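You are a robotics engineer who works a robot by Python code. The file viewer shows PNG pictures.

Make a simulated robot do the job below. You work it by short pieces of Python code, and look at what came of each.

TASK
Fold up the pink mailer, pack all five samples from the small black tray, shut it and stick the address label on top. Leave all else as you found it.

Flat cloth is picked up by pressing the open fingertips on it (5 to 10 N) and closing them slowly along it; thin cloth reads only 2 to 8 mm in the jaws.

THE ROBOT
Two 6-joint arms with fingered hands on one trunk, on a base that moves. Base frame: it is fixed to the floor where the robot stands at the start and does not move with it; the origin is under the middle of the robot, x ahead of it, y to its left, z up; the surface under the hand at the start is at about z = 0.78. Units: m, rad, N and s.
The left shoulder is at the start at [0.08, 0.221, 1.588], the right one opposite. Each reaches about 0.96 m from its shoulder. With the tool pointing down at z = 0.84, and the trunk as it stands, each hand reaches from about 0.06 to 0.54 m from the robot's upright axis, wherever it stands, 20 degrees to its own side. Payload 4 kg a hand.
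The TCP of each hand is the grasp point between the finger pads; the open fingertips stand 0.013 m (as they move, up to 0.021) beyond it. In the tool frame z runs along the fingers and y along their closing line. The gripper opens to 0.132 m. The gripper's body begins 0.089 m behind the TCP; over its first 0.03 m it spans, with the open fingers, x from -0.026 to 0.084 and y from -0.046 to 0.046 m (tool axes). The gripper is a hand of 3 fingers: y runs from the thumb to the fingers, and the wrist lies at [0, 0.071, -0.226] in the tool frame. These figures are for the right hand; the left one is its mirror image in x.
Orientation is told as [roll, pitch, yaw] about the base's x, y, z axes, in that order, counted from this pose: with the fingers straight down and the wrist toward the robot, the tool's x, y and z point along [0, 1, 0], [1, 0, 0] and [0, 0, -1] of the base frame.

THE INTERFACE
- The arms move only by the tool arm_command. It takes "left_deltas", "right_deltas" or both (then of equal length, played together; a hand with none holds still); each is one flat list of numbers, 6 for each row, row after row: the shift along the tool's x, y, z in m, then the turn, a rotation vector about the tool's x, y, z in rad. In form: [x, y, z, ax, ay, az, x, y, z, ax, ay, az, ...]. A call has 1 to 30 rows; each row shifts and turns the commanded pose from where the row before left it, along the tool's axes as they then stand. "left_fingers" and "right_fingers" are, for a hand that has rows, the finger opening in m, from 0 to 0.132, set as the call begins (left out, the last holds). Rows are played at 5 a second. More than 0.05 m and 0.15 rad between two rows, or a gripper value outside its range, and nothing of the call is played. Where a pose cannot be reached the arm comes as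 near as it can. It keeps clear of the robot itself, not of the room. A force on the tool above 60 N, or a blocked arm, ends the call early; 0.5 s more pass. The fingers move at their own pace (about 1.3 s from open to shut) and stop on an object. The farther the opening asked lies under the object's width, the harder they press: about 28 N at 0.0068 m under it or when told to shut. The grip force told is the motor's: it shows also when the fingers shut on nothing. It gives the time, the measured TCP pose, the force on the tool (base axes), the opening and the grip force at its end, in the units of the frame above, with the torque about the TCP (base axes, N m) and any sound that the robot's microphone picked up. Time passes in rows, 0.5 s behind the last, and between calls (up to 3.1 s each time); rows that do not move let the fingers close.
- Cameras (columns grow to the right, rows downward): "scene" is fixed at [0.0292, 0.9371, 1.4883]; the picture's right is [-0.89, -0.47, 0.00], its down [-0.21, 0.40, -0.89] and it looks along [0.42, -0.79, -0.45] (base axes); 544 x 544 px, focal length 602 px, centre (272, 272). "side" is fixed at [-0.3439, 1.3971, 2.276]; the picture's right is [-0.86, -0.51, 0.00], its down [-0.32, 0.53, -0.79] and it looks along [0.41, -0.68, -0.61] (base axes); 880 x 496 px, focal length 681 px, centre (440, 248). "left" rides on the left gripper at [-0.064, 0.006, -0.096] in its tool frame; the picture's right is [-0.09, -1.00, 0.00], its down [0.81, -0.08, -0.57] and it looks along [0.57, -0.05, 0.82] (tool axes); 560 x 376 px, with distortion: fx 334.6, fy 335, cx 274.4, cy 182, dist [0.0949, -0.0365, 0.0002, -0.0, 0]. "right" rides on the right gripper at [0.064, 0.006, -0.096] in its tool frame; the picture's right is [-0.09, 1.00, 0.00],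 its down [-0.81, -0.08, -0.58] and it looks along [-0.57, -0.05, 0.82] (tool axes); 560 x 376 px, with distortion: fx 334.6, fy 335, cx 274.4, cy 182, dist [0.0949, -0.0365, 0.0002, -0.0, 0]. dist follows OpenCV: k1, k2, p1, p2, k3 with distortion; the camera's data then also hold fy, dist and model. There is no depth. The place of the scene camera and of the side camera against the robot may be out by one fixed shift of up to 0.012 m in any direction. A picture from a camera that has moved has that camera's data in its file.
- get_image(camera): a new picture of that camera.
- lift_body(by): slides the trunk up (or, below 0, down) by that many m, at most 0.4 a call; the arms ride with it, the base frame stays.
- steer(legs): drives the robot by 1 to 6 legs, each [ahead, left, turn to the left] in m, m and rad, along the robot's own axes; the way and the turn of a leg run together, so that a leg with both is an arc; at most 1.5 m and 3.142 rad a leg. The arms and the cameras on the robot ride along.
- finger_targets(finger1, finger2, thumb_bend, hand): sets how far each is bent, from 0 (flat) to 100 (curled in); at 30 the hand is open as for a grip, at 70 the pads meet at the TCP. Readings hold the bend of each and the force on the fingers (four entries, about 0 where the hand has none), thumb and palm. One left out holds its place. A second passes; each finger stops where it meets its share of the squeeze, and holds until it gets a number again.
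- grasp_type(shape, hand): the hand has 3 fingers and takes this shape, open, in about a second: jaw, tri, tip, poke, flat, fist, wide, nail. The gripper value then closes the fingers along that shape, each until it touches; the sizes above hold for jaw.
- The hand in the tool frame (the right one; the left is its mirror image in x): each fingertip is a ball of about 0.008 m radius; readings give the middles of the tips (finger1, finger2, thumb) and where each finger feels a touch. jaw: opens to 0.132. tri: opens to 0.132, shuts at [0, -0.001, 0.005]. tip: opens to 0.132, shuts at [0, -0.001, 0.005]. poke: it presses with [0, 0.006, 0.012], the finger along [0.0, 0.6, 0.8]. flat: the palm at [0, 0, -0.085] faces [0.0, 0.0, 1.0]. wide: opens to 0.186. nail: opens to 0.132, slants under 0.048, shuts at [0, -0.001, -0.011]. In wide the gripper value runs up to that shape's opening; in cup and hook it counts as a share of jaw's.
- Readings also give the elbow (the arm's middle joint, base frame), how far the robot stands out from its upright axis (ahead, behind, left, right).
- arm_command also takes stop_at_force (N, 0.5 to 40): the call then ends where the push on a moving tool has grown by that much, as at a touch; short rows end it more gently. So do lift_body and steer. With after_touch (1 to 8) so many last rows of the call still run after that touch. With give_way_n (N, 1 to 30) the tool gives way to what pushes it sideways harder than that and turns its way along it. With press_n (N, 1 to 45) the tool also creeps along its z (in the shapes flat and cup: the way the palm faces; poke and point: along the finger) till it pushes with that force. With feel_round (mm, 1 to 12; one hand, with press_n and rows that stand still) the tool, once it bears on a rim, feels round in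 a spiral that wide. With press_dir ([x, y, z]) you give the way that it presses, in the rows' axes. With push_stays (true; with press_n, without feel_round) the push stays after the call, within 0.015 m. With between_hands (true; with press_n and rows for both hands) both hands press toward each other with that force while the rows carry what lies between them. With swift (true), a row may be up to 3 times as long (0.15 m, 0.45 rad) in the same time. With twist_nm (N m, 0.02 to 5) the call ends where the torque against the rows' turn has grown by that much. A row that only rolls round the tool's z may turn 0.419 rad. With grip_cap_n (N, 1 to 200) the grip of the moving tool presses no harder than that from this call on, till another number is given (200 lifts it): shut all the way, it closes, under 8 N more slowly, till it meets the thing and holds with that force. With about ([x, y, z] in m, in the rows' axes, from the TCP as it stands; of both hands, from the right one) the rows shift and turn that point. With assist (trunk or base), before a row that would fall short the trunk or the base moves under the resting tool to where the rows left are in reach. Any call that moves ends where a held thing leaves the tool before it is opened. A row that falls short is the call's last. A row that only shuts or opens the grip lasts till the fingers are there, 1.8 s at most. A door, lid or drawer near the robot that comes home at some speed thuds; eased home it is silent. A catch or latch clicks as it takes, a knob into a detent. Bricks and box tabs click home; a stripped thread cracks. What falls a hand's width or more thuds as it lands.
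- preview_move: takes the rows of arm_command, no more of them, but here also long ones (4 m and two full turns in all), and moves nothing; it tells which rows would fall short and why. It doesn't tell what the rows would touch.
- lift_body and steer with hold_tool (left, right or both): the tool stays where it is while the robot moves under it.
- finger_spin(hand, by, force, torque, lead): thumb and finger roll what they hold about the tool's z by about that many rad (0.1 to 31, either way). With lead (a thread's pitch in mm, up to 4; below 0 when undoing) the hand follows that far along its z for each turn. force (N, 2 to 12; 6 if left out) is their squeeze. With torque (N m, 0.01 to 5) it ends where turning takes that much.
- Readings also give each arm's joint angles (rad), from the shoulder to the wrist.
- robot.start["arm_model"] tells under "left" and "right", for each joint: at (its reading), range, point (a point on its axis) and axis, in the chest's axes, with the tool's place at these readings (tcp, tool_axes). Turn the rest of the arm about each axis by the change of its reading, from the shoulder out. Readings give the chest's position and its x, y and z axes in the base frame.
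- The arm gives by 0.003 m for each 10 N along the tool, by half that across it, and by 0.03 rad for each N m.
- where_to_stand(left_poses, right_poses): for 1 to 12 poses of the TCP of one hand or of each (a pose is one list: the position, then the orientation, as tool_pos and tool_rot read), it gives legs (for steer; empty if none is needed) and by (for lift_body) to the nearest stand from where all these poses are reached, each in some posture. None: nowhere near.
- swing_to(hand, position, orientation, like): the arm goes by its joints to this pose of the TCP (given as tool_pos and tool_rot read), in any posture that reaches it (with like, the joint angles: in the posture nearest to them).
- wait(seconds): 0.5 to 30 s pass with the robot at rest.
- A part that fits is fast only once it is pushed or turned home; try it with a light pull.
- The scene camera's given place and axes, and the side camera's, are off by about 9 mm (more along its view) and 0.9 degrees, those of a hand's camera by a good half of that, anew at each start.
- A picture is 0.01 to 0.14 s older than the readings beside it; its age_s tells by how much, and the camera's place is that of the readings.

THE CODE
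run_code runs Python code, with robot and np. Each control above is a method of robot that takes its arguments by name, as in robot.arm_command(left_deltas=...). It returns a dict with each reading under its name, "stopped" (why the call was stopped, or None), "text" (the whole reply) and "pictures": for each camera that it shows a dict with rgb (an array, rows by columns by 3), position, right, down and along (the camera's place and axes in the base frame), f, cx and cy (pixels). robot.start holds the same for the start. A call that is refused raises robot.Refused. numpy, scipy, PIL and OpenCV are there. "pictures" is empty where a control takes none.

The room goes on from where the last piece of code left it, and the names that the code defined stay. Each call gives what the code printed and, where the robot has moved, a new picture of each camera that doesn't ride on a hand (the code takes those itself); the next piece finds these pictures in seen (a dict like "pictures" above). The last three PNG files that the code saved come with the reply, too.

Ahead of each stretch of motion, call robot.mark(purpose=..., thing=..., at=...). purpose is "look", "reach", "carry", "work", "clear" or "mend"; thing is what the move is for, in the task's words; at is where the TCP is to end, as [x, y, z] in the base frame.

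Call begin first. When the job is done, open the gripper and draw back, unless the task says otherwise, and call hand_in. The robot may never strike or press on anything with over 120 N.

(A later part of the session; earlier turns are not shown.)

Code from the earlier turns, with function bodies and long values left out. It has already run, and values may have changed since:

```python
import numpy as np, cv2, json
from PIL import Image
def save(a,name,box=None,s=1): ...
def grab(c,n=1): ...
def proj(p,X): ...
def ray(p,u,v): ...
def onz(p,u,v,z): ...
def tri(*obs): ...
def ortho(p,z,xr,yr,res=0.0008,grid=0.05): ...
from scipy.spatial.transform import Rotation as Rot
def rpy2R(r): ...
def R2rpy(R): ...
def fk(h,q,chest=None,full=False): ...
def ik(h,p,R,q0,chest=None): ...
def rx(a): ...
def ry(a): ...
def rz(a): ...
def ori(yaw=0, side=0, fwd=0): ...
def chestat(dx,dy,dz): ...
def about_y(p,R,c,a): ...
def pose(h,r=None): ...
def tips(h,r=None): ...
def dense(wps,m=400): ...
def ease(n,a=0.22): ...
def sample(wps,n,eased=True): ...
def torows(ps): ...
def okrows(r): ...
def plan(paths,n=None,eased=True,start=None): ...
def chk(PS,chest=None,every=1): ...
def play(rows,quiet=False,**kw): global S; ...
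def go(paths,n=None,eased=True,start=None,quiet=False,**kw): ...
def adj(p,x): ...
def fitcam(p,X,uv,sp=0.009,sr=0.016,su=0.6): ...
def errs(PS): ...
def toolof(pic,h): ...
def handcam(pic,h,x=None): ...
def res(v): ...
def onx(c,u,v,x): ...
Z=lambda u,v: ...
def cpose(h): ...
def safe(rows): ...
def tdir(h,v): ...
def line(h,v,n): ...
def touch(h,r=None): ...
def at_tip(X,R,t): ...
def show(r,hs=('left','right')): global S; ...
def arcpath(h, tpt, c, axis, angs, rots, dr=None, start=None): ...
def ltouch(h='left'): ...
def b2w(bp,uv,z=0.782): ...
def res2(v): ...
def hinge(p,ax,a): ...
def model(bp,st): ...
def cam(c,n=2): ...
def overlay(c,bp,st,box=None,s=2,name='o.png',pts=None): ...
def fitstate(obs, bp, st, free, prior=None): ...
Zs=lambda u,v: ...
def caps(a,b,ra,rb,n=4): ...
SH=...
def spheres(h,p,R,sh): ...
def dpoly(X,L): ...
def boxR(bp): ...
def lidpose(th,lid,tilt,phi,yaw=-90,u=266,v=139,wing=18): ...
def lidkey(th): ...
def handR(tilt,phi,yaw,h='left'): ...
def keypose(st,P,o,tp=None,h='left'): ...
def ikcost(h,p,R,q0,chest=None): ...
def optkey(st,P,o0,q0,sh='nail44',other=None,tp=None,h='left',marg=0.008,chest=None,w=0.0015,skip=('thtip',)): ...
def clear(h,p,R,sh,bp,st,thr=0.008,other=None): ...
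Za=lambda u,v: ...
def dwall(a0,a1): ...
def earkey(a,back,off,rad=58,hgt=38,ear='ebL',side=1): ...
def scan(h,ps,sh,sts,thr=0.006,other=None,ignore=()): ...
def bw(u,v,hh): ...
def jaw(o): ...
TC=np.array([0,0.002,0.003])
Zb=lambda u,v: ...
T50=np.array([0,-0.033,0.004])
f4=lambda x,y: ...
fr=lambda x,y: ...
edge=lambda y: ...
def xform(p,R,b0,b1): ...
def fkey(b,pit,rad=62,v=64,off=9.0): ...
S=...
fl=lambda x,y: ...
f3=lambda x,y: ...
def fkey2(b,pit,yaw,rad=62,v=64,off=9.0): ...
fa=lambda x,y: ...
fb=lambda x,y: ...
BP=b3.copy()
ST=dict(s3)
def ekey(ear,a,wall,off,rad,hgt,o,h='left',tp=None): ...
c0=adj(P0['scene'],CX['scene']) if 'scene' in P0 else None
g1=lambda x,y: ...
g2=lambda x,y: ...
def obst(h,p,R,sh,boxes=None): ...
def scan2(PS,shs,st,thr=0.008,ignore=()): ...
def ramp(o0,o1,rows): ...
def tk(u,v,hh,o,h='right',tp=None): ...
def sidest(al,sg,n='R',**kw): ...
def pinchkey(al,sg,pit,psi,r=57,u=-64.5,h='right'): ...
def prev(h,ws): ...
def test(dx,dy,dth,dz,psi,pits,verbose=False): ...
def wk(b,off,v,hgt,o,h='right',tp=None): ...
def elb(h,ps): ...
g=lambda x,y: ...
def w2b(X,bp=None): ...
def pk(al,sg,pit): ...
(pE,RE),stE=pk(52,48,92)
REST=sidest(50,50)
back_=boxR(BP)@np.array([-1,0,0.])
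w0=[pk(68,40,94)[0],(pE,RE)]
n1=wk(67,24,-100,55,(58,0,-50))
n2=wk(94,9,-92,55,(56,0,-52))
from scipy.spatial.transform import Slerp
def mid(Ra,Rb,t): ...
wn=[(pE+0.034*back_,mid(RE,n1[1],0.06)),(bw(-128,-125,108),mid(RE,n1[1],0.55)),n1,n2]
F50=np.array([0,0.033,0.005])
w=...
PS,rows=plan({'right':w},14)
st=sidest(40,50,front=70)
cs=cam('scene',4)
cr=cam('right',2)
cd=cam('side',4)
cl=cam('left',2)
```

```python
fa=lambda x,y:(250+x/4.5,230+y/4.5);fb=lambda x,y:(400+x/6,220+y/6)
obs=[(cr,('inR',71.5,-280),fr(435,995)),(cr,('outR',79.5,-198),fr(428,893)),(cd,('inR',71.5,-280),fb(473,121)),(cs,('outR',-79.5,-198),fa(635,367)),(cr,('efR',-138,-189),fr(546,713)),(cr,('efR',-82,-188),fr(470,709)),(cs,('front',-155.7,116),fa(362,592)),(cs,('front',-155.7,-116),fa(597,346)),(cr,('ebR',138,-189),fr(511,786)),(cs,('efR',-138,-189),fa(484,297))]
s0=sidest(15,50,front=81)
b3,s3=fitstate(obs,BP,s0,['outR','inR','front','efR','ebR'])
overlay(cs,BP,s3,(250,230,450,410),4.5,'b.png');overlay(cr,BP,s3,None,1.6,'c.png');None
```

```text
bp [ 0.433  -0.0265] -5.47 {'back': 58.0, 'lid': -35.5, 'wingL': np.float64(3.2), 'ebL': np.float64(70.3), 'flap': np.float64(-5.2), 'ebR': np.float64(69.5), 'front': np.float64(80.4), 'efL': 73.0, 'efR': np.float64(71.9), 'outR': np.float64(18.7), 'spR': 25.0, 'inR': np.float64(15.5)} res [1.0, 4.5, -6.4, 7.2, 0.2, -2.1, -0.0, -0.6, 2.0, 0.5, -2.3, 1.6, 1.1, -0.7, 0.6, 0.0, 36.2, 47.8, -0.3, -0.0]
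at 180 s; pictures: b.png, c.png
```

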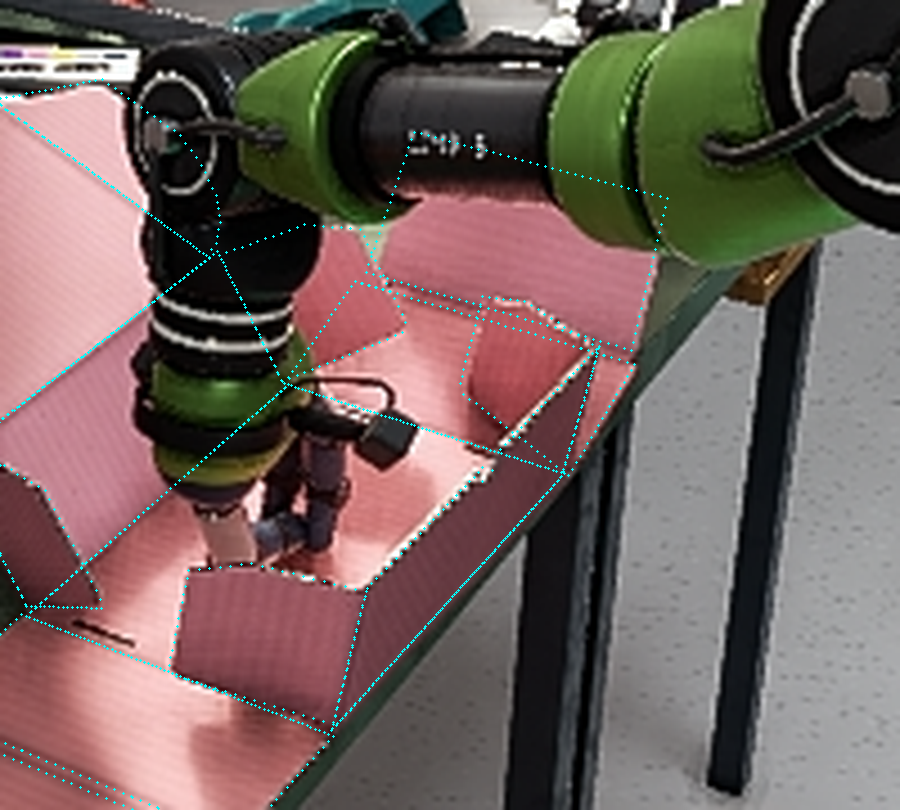

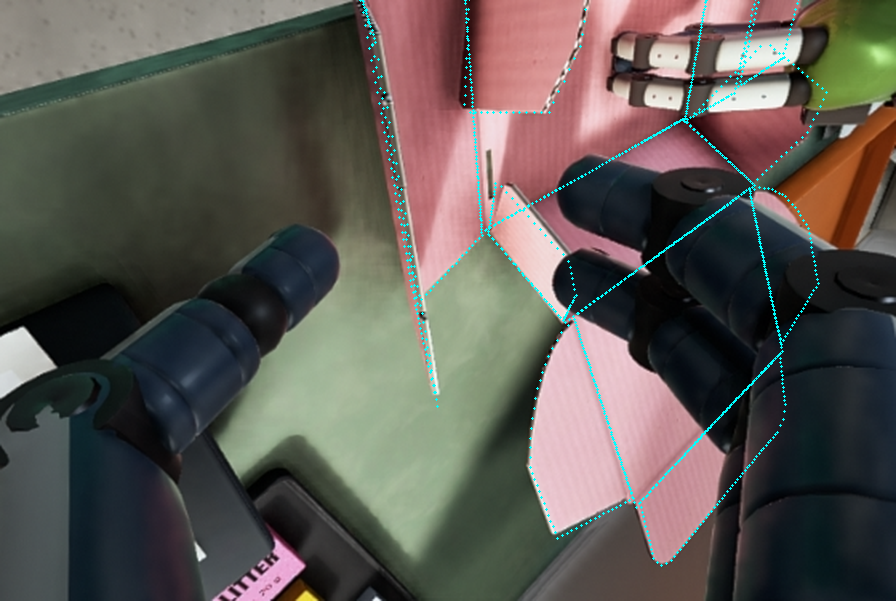

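```python
ST.update(front=80.4,efR=72.,ebR=69.5)
SHA={'th':SH['jaw50']['th'],'f':SH['jaw132']['f']}
def side2d(al,sg):
    a=np.radians(al);m=np.radians(al+sg/2);f=np.radians(al+sg);e=lambda t:np.array([np.cos(t),np.sin(t)]);n=lambda t:np.array([np.sin(t),-np.cos(t)])
    H=np.array([119,1.0]);C1=H+79*e(a);C2=C1+6.5*e(m)
    return (lambda rho,off=8.5:H+rho*e(a)+off*n(a)),(lambda r,off=8.5:C2+r*e(f)+off*n(f)),(lambda off=8.5:(C1+C2)/2+off*n(m))
def sk(sh_,tilt,tp=T50,u=0,h='right'): return tk(u,sh_[0]*(-1 if h=='right' else 1),sh_[1],(tilt,0,-90),h,tp)
KS=[((18,42),np.array([268,118.]),40),((18,42),side2d(18,42)[1](54,22),42),((22,45),side2d(22,45)[1](48),43),((36,48),side2d(36,48)[1](34),47),((52,48),side2d(52,48)[1](15),54),((68,45),side2d(68,45)[2](),62),((80,44),side2d(80,44)[0](71),66),((88,44),side2d(88,44)[0](65),66)]
othL=spheres('left',*pose('left'),'jaw0');ws=[]
for (al,sg),X,t in KS:
    p,R=sk(X,t,u=(-14 if X[0]>250 else -4));ws.append((p,R))
    print((al,sg),np.round(X),t,clear('right',p,R,SHA,BP,sidest(al,sg),thr=0.012,other=othL),obst('right',p,R,SHA))
print(elb('right',ws));print(prev('right',ws)[:200]);print([w2b(t) for t in tips('right')])
```

```text
(18, 42) [268. 118.] 40 [] (41, 'th')
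(18, 42) [245.  65.] 42 [] (12, 'th')
(22, 45) [223.  76.] 43 [('th', 'inR', 7.8), ('thtip', 'inR', -0.5)] (35, 'th')
(36, 48) [198.  86.] 47 [('th', 'inR', 10.8), ('thtip', 'inR', -0.5)] (59, 'th')
(52, 48) [175.  86.] 54 [('thtip', 'spR', 8.2), ('thtip', 'inR', -0.5)] (67, 'palm')
(68, 45) [157.  78.] 62 [('thtip', 'outR', 0.1), ('thtip', 'spR', -0.5), ('thtip', 'inR', 0.1)] (57, 'palm')
(80, 44) [140.  69.] 66 [('thtip', 'efR', 6.9), ('th', 'outR', 12.0), ('thtip', 'outR', -0.5), ('thtip', 'spR', 2.7), ('f1tip', 'inR', 9.3), ('f2tip', 'inR', 9.3), ('thtip', 'inR', 8.8)] (59, 'palm')
(88, 44) [130.  66.] 66 [('thtip', 'efR', 5.9), ('thtip', 'outR', -0.5), ('thtip', 'spR', 7.4)] (66, 'palm')
[(188.0, -254.0, -1.75), (197.0, -252.0, -1.59), (195.0, -247.0, -1.62), (194.0, -244.0, -1.64), (195.0, -246.0, -1.62), (200.0, -250.0, -1.56), (204.0, -250.0, -1.51), (204.0, -247.0, -1.49)]
every row is in reach
right fingertips at the last pose, as now bent (base frame): [[0.408, -0.125, 0.906], [0.431, -0.127, 0.906], [0.417, -0.154, 0.845]]
[array([ -46.2, -236.6,  165.4]), array([ -21.5, -237.3,  165.4]), array([ -35.8, -289.2,  122.8])]
at 180 s; pictures: scene, side
```

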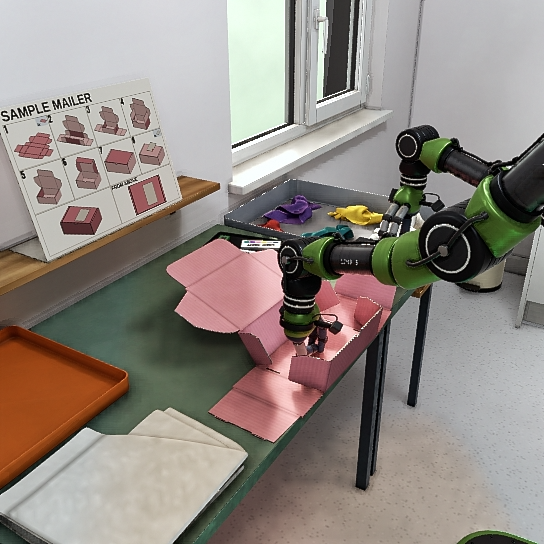

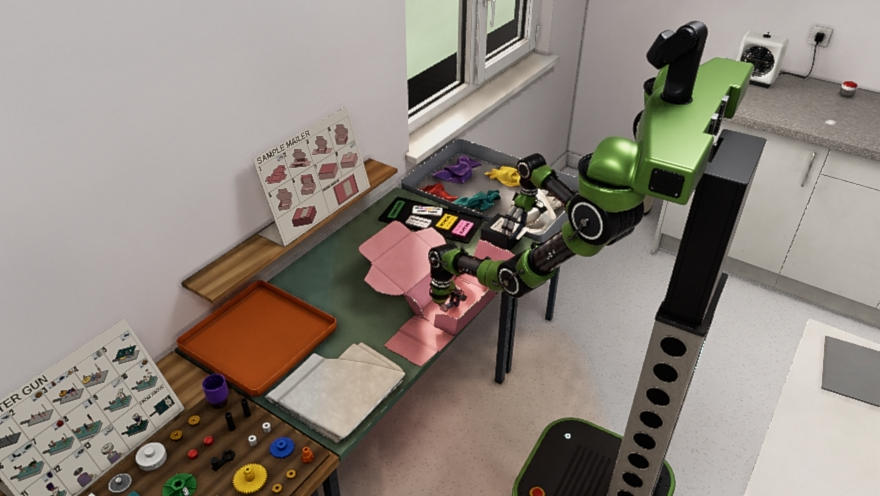

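```python
ws[1]=sk(side2d(18,42)[1](55,19),41,u=-6)
robot.mark(purpose='work',thing='right side wall of the pink mailer (raise it)',at=ws[-1][0].tolist())
r=robot.finger_targets(finger1=28,finger2=28,hand='right');show(r,('right',))
PS,rows=plan({'right':ws},22);scan2({'right':PS['right'][:7]},{'right':SHA,'left':'jaw0'},sidest(18,42),thr=0.008)
if safe(rows): r=play(rows);show(S,('left',))
print([w2b(t) for t in tips('right')])
st=sidest(88,44,front=67)
cs=cam('scene',4);cr=cam('right',2);cd=cam('side',4);cl=cam('left',2)
overlay(cs,BP,st,(250,230,450,410),4.5,'b.png');overlay(cd,BP,st,(400,220,540,350),6,'a.png');Image.fromarray(np.vstack([overlay(cl,BP,st,None,1.6,None),overlay(cr,BP,st,None,1.6,None)])).save('c.png')
```

```text
t 181.4 stopped None
right pos [0.3736, -0.2873, 0.9282] rot [ -0.3 -40.1  82.8] F [0.3, 0.3, 0.5] T [0.01, 0.01, 0.01] open 0.0889 grip 0.0
    ff [0.0, 0.1, 0.0, 0.0, 0.0, 0.0] bend [33.0, 32.0, 55.0] q [0.368, 0.155, 0.0, 1.639, 0.003, -1.789, -1.803]
    tips [[0.3683, -0.2294, 0.9679], [0.3924, -0.2309, 0.9692], [0.3699, -0.3107, 0.9031]] touch None
  > stops so far: 1, the hardest at 66 N
  near: {('r', 'th', 'disp'): (20, 6)}
t 186.3 stopped None
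right pos [0.4182, -0.146, 0.8833] rot [ -0.6 -66.3  85.4] F [-2.8, -1.9, 18.2] T [0.0, -0.05, 0.02] open 0.0765 grip 8.3
    ff [0.0, 0.1, 0.1, 0.0, 17.2, 0.1] bend [28.0, 28.0, 62.0] q [0.227, 0.244, 0.0, 1.199, 0.457, -1.511, -1.747]
    tips [[0.4093, -0.1093, 0.95], [0.433, -0.1119, 0.9512], [0.4178, -0.1524, 0.8704]] touch [None, None, array([ 0.4238, -0.1445,  0.8667])]
  > stops so far: 1, the hardest at 66 N
t 186.3 stopped None
left pos [0.4394, -0.0171, 0.7922] rot [  0.2 -30.5 -95.2] F [-0.2, 1.8, 19.4] T [-0.11, 0.16, -0.06] open 0.0 grip 4.5
    ff [21.9, 0.0, 0.1, 0.0, 0.0, 0.0] bend [72.0, 71.0, 70.0] q [-0.36, 0.506, 0.0, 0.752, -0.166, -1.302, -1.258]
    tips [[0.4267, -0.022, 0.7918], [0.4506, -0.0256, 0.7902], [0.439, -0.0181, 0.7911]] touch [array([ 0.4288, -0.0238,  0.7849]), None, None]
  > stops so far: 1, the hardest at 66 N
[array([-15.7, -84.7, 170. ]), array([  8.1, -85. , 171.2]), array([  -3.2, -126.8,   90.4])]
at 186 s; pictures: scene, side, b.png, a.png, c.png
```

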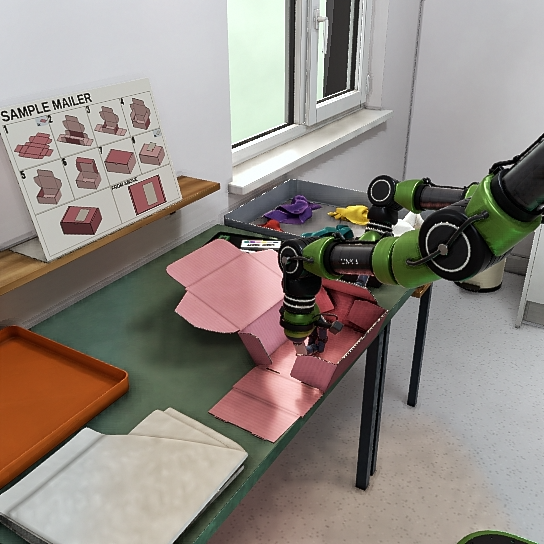

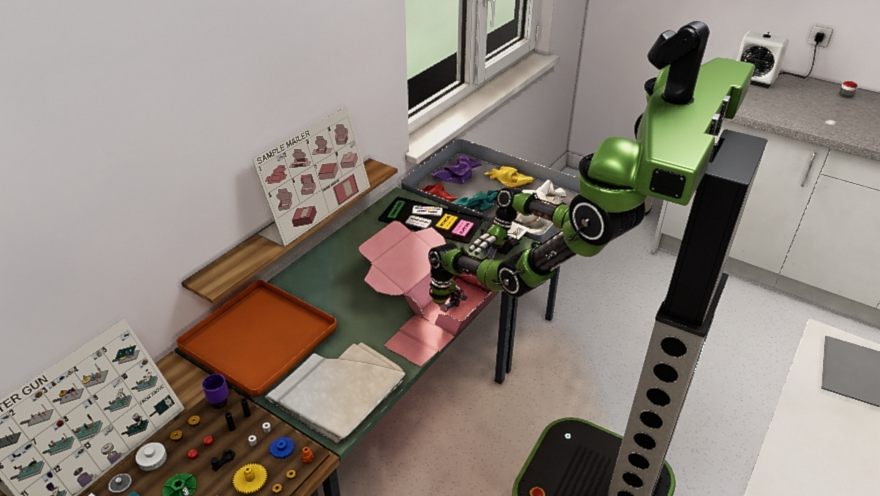

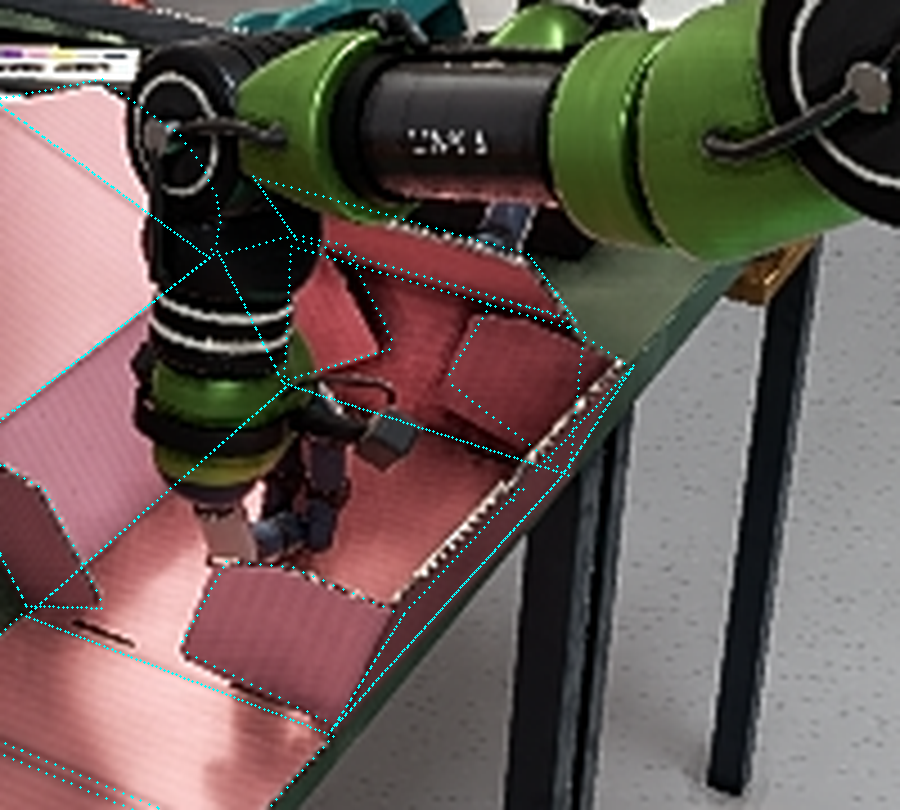

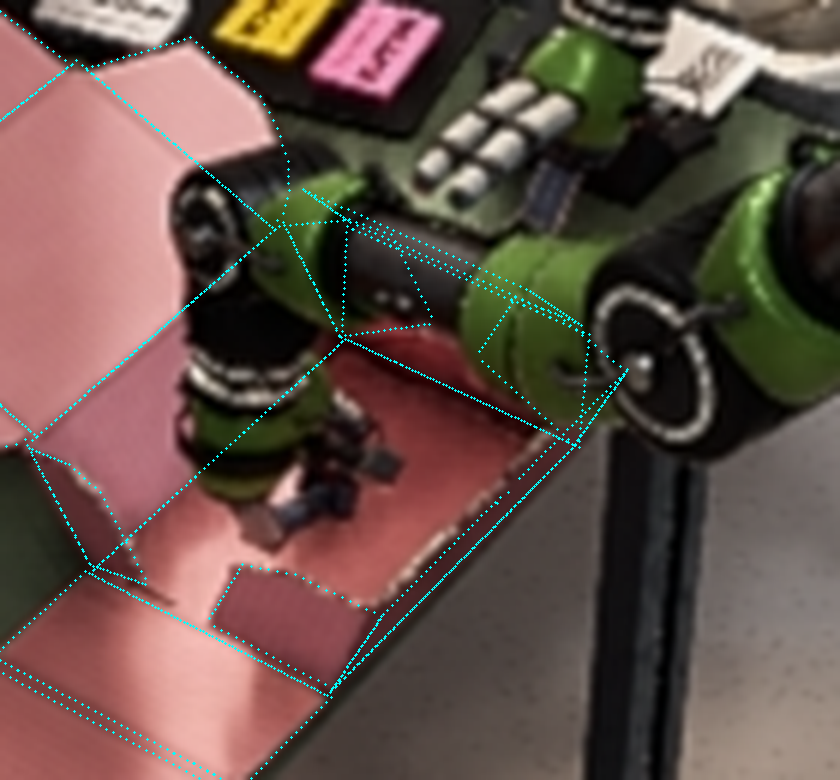

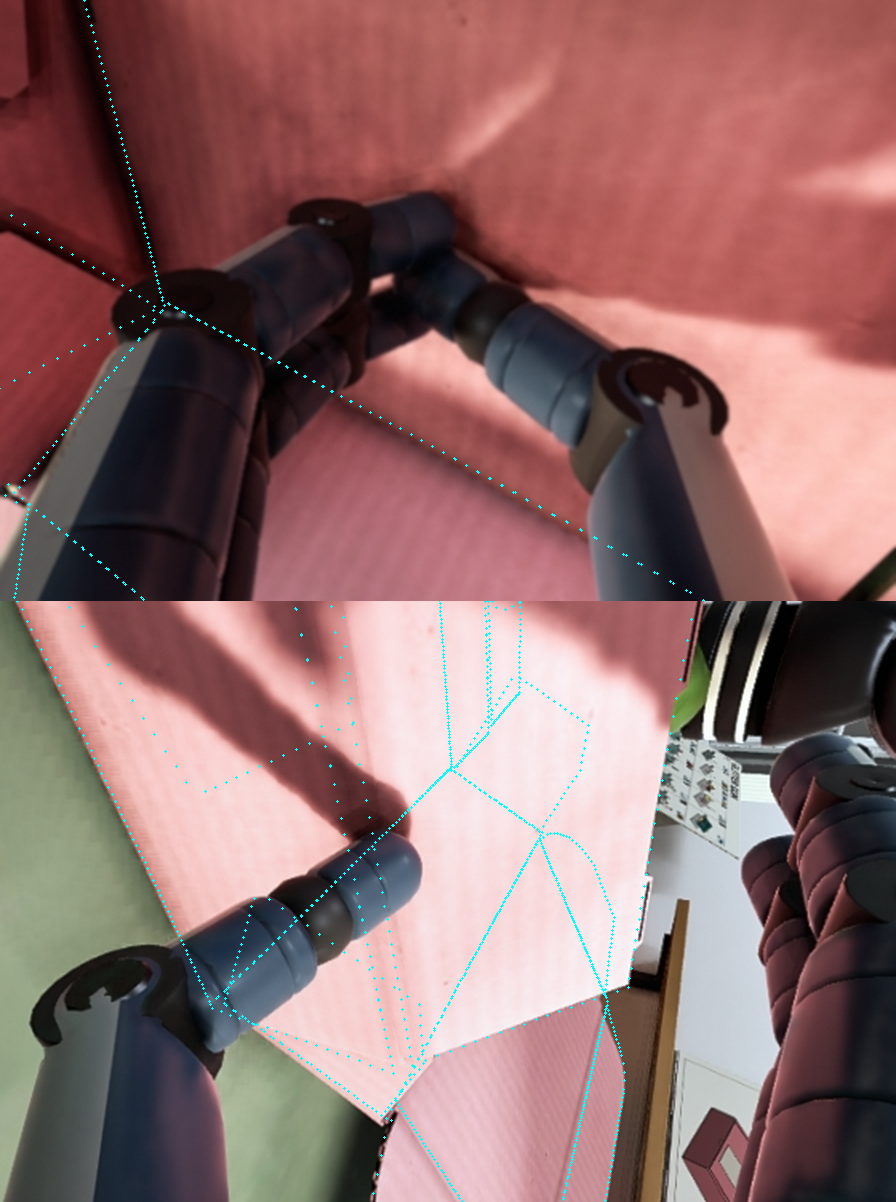

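```python
ST.update(front=69.5,outR=89.,spR=22.,inR=22.,efR=96.,ebR=96.)
pl,Rl=pose('left');startL=(pl-np.array([0,0,0.006]),Rl)
lk=lambda u,v,hh,o,tp=TC:tk(u,v,hh,o,'left',tp)
wa=[lk(0,12,45,(30,0,-90)),lk(-45,22,104,(30,4,-88)),lk(-122,28,100,(32,8,-84)),lk(-132,30,66,(33,10,-82)),lk(-100,30,60,(33,10,-82))]
PS,rows=plan({'left':wa},14,start={'left':startL});print(len(rows['left']))
scan2(PS,{'right':SHA,'left':'jaw0'},ST,thr=0.006,ignore=('table',))
print(clear('left',*wa[-1],'jaw0',BP,dict(ST,front=89),thr=0.006))
def earpinch(b,phi,tilt=24,yaw=-105,a=70.3):
    st=dict(ST,back=b,ebL=a);return keypose(st,('ebL',77+52,116+44,0),(tilt,phi,yaw),[0,0,0.0045],'left'),st
(pA,RA),stA=earpinch(58,0)
wb=[lk(-118,34,72,(33,9,-83)),lk(-100,70,118,(30,6,-90),[0,0,0]),lk(10,135,132,(26,2,-100),[0,0,0]),(pA-RA[:,2]*0.036,RA),(pA,RA)]
PS2,rows2=plan({'left':wb},15,start={'left':wa[-1]});print(len(rows2['left']))
scan2({'left':PS2['left'][2:]},{'right':SHA,'left':lambda i:jaw(min(0.05,0.012*(i+2)))},dict(ST,front=82),thr=0.008)
print(elb('left',wa+wb+[earpinch(88,22)[0]]));print(prev('left',wa+wb+[earpinch(88,22)[0]])[:200])
for b,ph in((58,0),(73,11),(88,22)):
    (p,R),st=earpinch(b,ph);_,pt=model(BP,st);n=pt('ebL',100,150,1)-pt('ebL',100,150,0)
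    print(b,'skew',np.round(R.T@n*1000,2),clear('left',p,R,'jaw0',BP,dict(st,front=82),thr=0.008,other=spheres('right',*pose('right'),SHA)))
```

```text
14
  near: {('l', 'f2tip', 'front'): (-7.8, 13), ('l', 'f2', 'front'): (-5.7, 13), ('l', 'th', 'front'): (-8.3, 14), ('l', 'thtip', 'front'): (-8.4, 14), ('l', 'f1', 'front'): (-0.6, 14), ('l', 'f1tip', 'front'): (3.5, 14)}
[('f2tip', 'front', 1.2), ('f2', 'front', 1.9)]
15
  near: {}
[(261.0, 156.0, -1.44), (188.0, 180.0, -1.66), (98.0, 214.0, -1.64), (80.0, 221.0, -1.51), (109.0, 210.0, -1.48), (95.0, 215.0, -1.53), (125.0, 208.0, -1.69), (249.0, 197.0, -1.63), (331.0, 187.0, -1.39), (341.0, 179.0, -1.27), (206.0, 206.0, -1.07)]
every row is in reach
left fingertips at the last pose, as now bent (base frame): [[0.468, 0.099, 0.825], [0.489, 0.09, 0.833], [0.48, 0.099, 0.83]]
58 skew [-0.03  0.97  0.24] [('th', 'ebL', 0.7), ('f2', 'ebL', -0.0), ('thtip', 'ebL', -8.1), ('f1', 'ebL', 0.8), ('f2tip', 'ebL', -7.3), ('f1tip', 'ebL', -6.5)]
73 skew [-0.05  0.95  0.3 ] [('th', 'ebL', 1.6), ('f2', 'ebL', -1.2), ('thtip', 'ebL', -8.5), ('f1', 'ebL', -0.1), ('f2tip', 'ebL', -7.6), ('f1tip', 'ebL', -6.5)]
88 skew [-0.07  0.93  0.37] [('th', 'ebL', 2.4), ('f2', 'ebL', -2.6), ('thtip', 'ebL', -8.8), ('f1', 'ebL', -0.8), ('f2tip', 'ebL', -8.1), ('f1tip', 'ebL', -6.4)]
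at 186 s; pictures: scene, side
```

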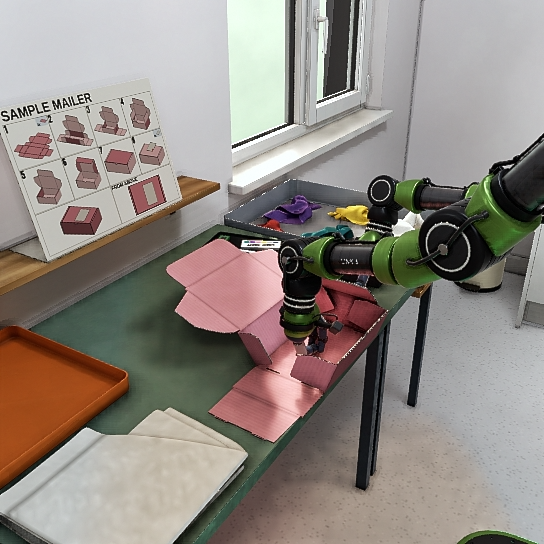

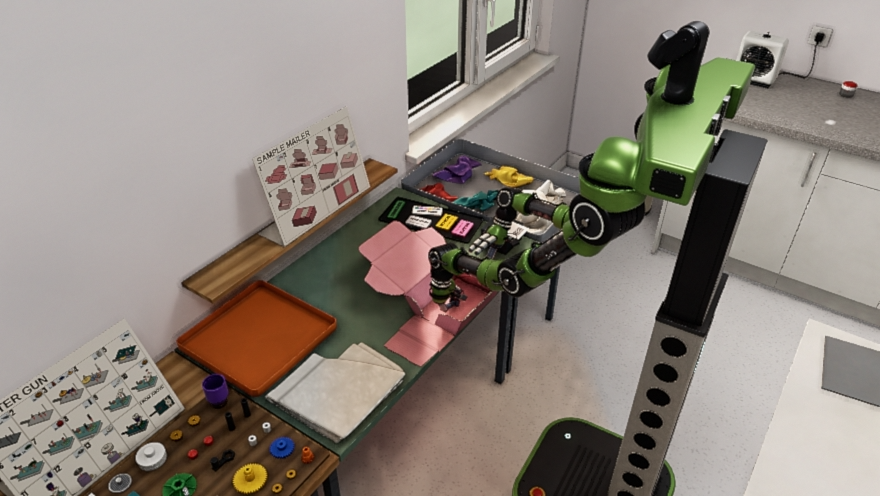

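```python
robot.mark(purpose='reach',thing='front wall of the pink mailer',at=wa[3][0].tolist())
PS,rows=plan({'left':wa[:4]},12,start={'left':startL})
if safe(rows): r=play(rows)
print(np.round((pose('left')[0]-wa[3][0])*1000,1))
robot.mark(purpose='work',thing='front wall of the pink mailer (stand it upright)',at=wa[4][0].tolist())
PS,rows=plan({'left':[lk(-98.5,30,60,(33,10,-82))]},4,eased=False);r=play(rows,stop_at_force=5);show(S,('right',))
print([w2b(t) for t in tips('left')],[w2b(t) for t in tips('right')])
st=dict(ST,front=89,efR=90)
cs=cam('scene',4);cr=cam('right',2);cd=cam('side',4);cl=cam('left',2)
overlay(cs,BP,st,(180,230,430,450),3.6,'b.png');Image.fromarray(np.vstack([overlay(cl,BP,st,None,1.6,None),overlay(cr,BP,st,None,1.6,None)])).save('c.png')
```

```text
t 189.4 stopped None
left pos [0.3029, 0.0168, 0.8463] rot [ 11.4 -32.  -93.6] F [0.8, 0.2, 0.3] T [0.0, -0.04, 0.03] open 0.0 grip 25.7
    ff [0.0, 0.0, 0.1, 0.1, 0.0, 0.1] bend [73.0, 73.0, 72.0] q [-0.435, -0.106, 0.0, 1.716, -0.194, -1.518, -1.086]
    tips [[0.2919, 0.0138, 0.8419], [0.3152, 0.0132, 0.8456], [0.3026, 0.0153, 0.8471]] touch None
  > stops so far: 1, the hardest at 66 N
[-1.2 -2.4 -1.1]
t 191.3 stopped None
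left pos [0.3379, 0.0179, 0.8429] rot [ 12.  -32.1 -94.1] F [-1.1, -0.1, 0.0] T [-0.03, -0.02, -0.01] open 0.0 grip 28.1
    ff [0.0, 0.6, 0.0, 0.0, 0.1, 0.1] bend [73.0, 73.0, 72.0] q [-0.396, -0.028, 0.0, 1.62, -0.19, -1.482, -1.121]
    tips [[0.3266, 0.0153, 0.8379], [0.3498, 0.0153, 0.8437], [0.3376, 0.0164, 0.8437]] touch [None, array([0.3532, 0.0066, 0.8694]), None]
  > stops so far: 1, the hardest at 66 N
t 191.3 stopped None
right pos [0.4189, -0.1442, 0.8768] rot [  0.  -66.1  84.7] F [0.5, -0.3, 0.3] T [-0.03, -0.01, 0.01] open 0.0966 grip 1.0
    ff [0.0, 0.1, 0.0, 0.0, 0.4, 0.0] bend [28.0, 28.0, 55.0] q [0.223, 0.241, 0.0, 1.192, 0.452, -1.501, -1.747]
    tips [[0.4104, -0.1072, 0.9434], [0.434, -0.1098, 0.9445], [0.4175, -0.1542, 0.8441]] touch [None, None, array([ 0.4203, -0.1483,  0.8486])]
  > stops so far: 1, the hardest at 66 N
[array([-109.9,   31.5,   57.9]), array([-86.9,  33.7,  63.7]), array([-99. ,  33.6,  63.7])] [array([-14.8, -82.5, 163.4]), array([  9. , -82.9, 164.5]), array([  -3.3, -128.7,   64.1])]
at 193 s; pictures: scene, side, b.png, c.png
```

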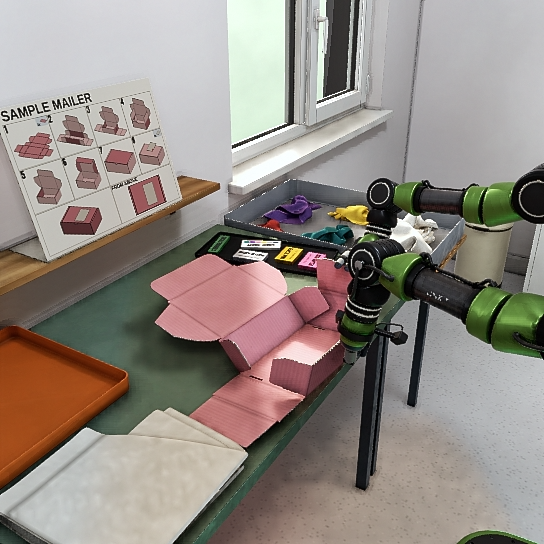

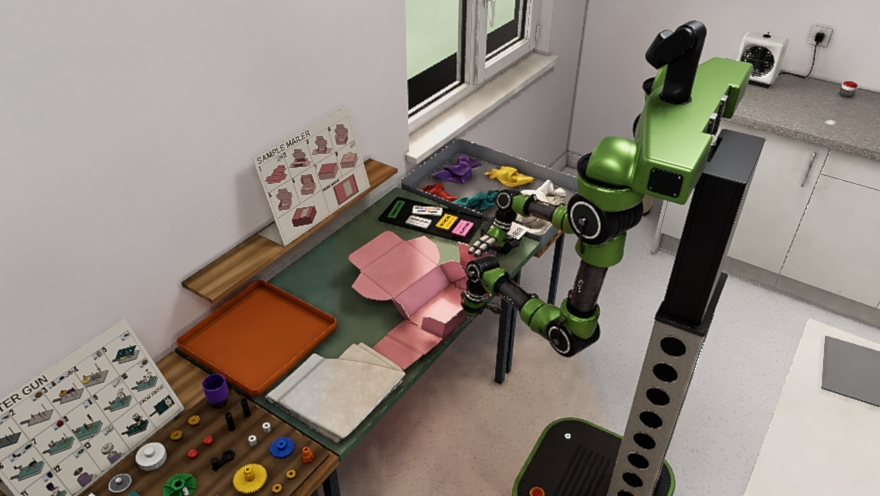

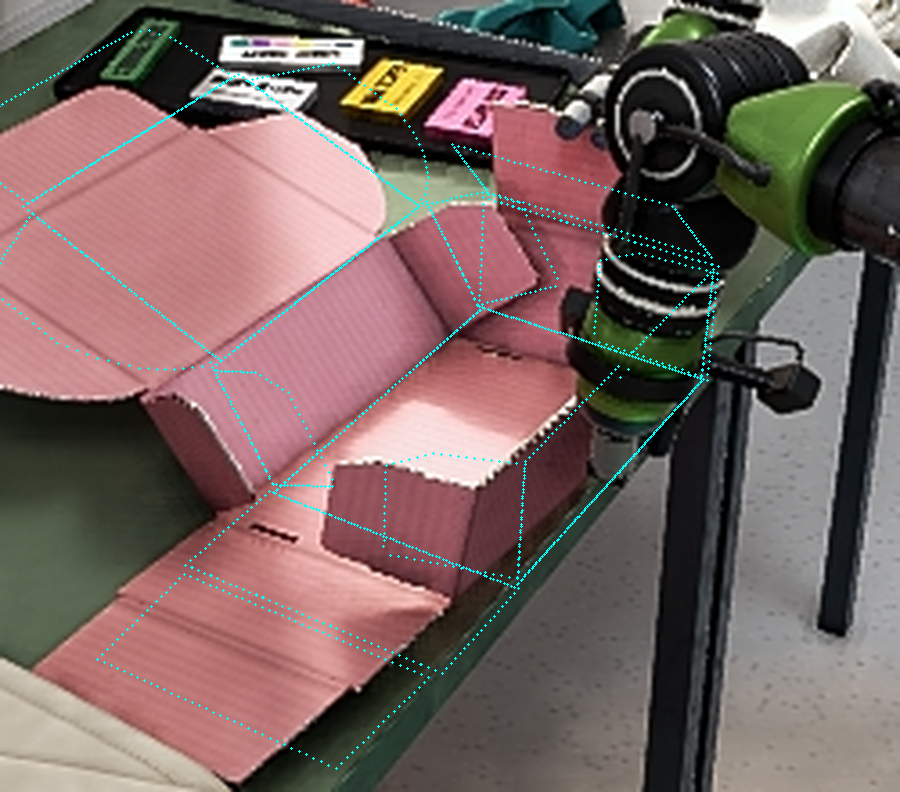

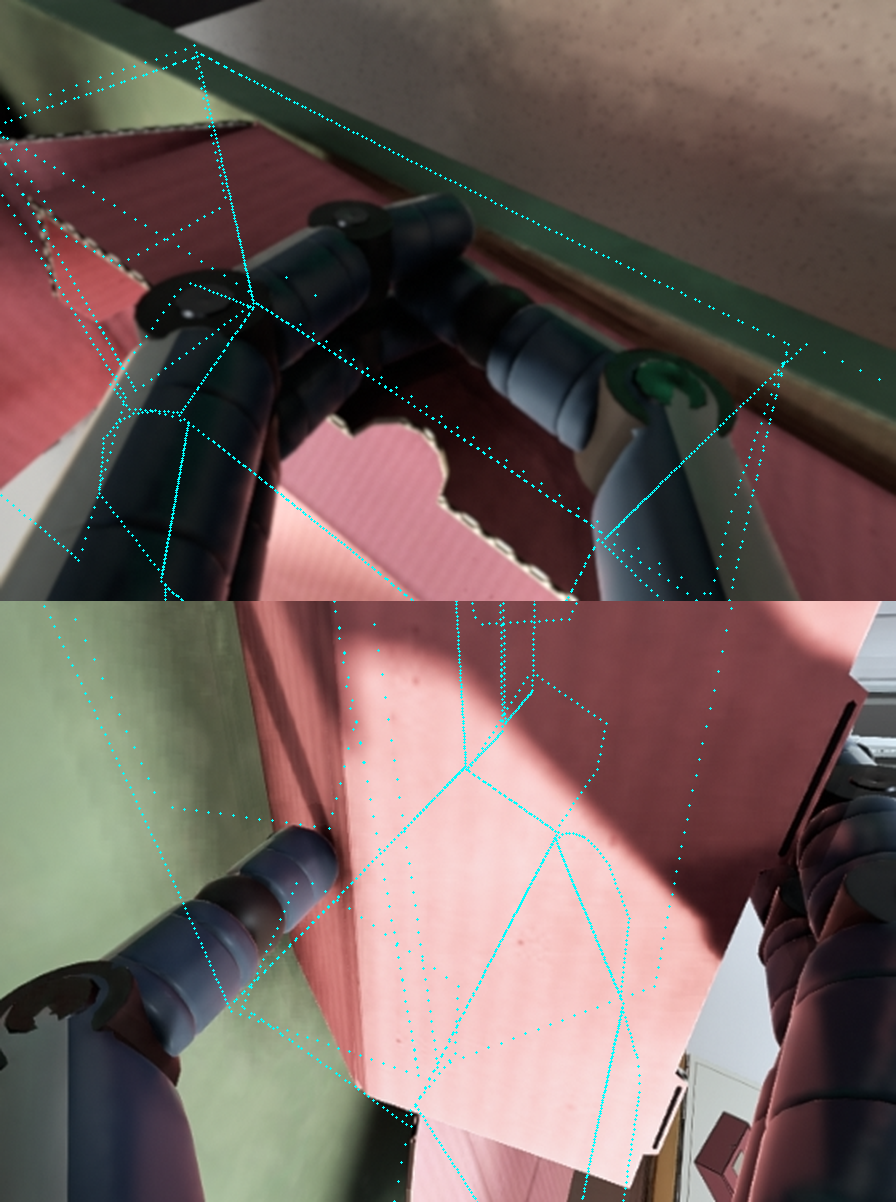

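```python
cs=cam('scene',6);cd=cam('side',6)
save(cs['rgb'],'a.png',(135,230,385,470),4);save(cd['rgb'],'b.png',(335,220,505,390),5.6)
d=np.abs(cs['rgb'].astype(int)-c0['rgb'].astype(int)).sum(2);save(np.clip(d*3,0,255).astype(np.uint8),'c.png',(0,380,290,544),3)
```

```text
at 196 s; pictures: a.png, b.png, c.png
```

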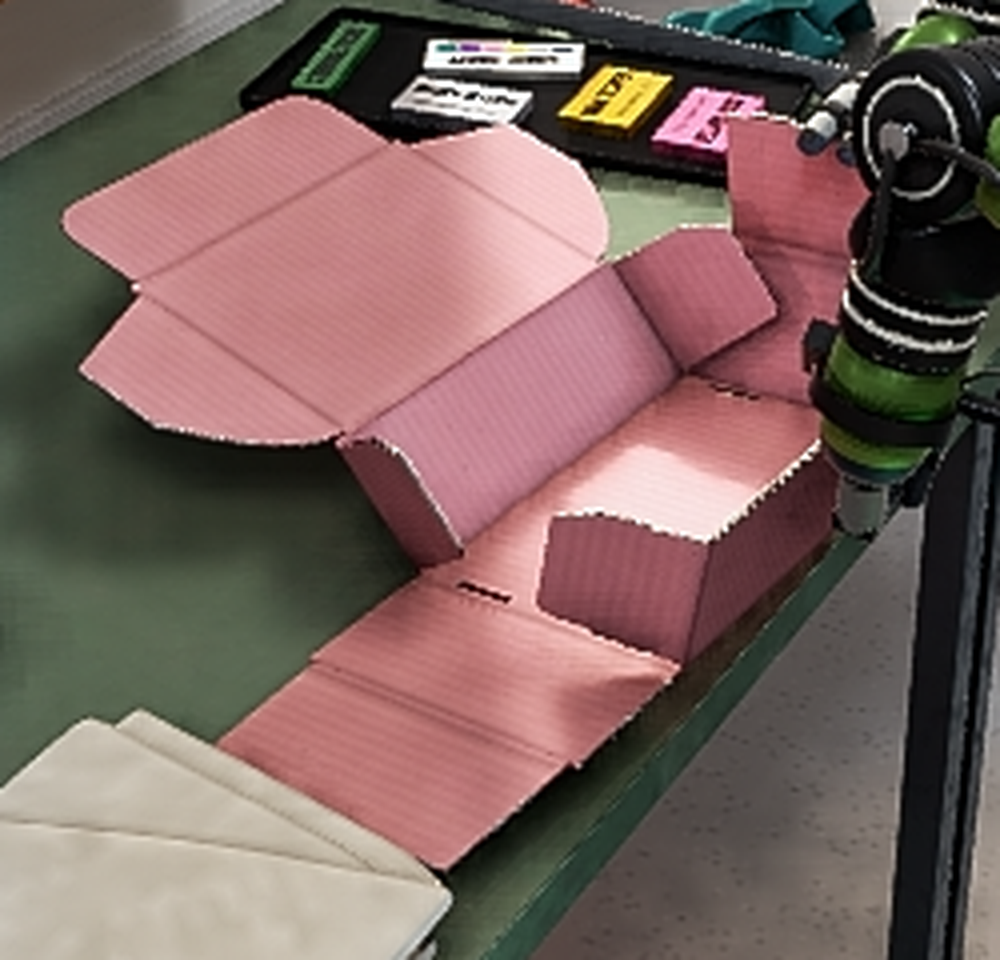

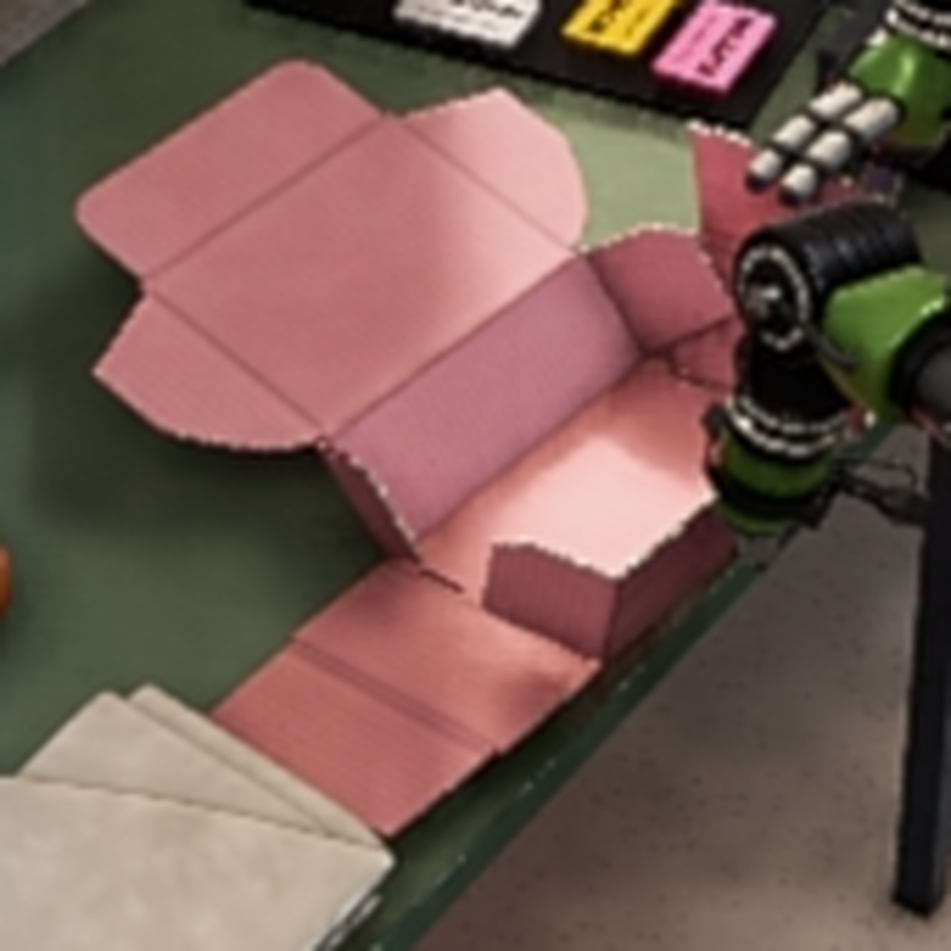

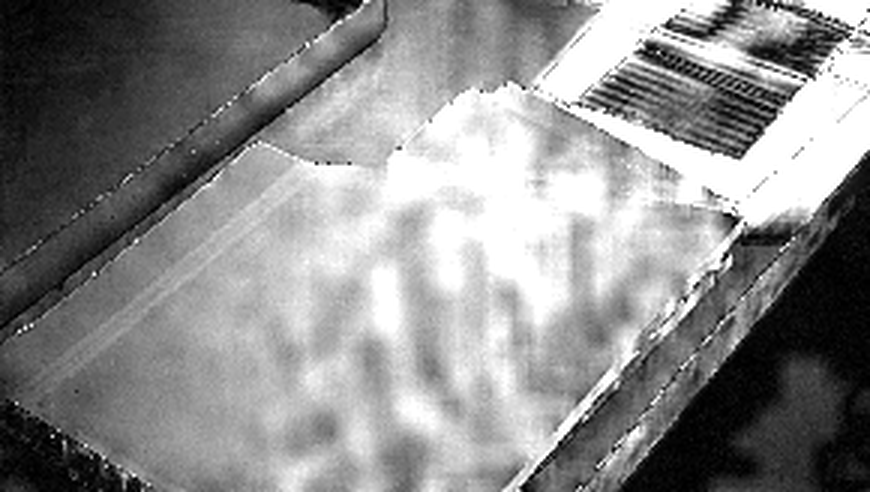

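```python
_model0=model
def model(bp,st):
    polys,pt=_model0(bp,st);t=st.get('tip',0.)
    if not t: return polys,pt
    c=b2w(bp,[0.079,0],0.78);Rt=Rot.from_rotvec(boxR(bp)[:,1]*np.radians(t)).as_matrix()
    return {k:(v-c)@Rt.T+c for k,v in polys.items()},(lambda *a:Rt@(pt(*a)-c)+c)
fa=lambda x,y:(135+x/4,230+y/4);fb=lambda x,y:(335+x/5.6,220+y/5.6)
obs=[(cs,('outL',79.5,198),fa(309,659)),(cs,('outL',-79.5,198),fa(581,766)),(cs,('floor',56,112.5),fa(458,584)),(cs,('floor',25,112.5),fa(510,600)),(cs,('floor',56,-112.5),fa(716,386)),(cs,('floor',25,-112.5),fa(760,397)),
(cs,('front',-155.7,116),fa(709,541)),(cs,('front',-77,116),fa(690,657)),(cs,('efL',-138,189),fa(552,517)),(cs,('back',156,116),fa(338,441)),(cs,('back',156,-116),fa(614,262)),(cs,('wingL',275,177.4),fa(79,369)),(cs,('ebR',138,-189),fa(729,229)),(cs,('ebR',82,-188),fa(778,315)),(cs,('inR',71.5,-280),fa(727,116)),(cs,('ebL',82,188),fa(463,550)),
(cd,('outL',79.5,198),fb(292,637)),(cd,('outL',-79.5,198),fb(500,757)),(cd,('front',-155.7,116),fb(617,577)),(cd,('wingL',275,177.4),fb(92,371)),(cd,('inR',71.5,-280),fb(691,124)),(cd,('back',156,116),fb(320,447))]
s0=dict(ST,tip=6.,outR=62.,front=74.,ebR=75.,efR=80.)
b3,s3=fitstate(obs,BP+[0.02,0.035,0],s0,['x','y','yaw','tip','back','lid','front','efL','ebL','ebR','outR','inR'])
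overlay(cs,b3,s3,(135,230,385,470),4,'a.png');overlay(cam('right',2),b3,s3,None,1.6,'c.png');None
```

```text
bp [0.4402 0.0173] -9.49 {'back': np.float64(54.3), 'lid': np.float64(-34.9), 'wingL': np.float64(3.2), 'ebL': np.float64(69.9), 'flap': np.float64(-5.2), 'ebR': np.float64(77.2), 'front': np.float64(73.0), 'efL': np.float64(71.1), 'efR': 80.0, 'outR': np.float64(50.5), 'spR': 22.0, 'inR': np.float64(23.0), 'tip': np.float64(6.6)} res [0.2, -0.1, -0.6, -0.5, 0.9, -0.0, 0.3, 0.3, -0.2, 0.5, 0.5, 0.8, 0.5, -0.8, -2.4, 2.2, -0.5, -0.3, 0.3, 0.1, -0.5, -0.7, 0.6, -0.0, -0.9, -0.5, 0.3, -0.3, -0.3, -0.1, 0.4, 0.6, -0.3, 0.6, 1.1, -0.8, 1.1, -0.6, 0.4, 0.3, 0.4, 0.1, 0.1, -0.4]
at 199 s; pictures: a.png, c.png
```

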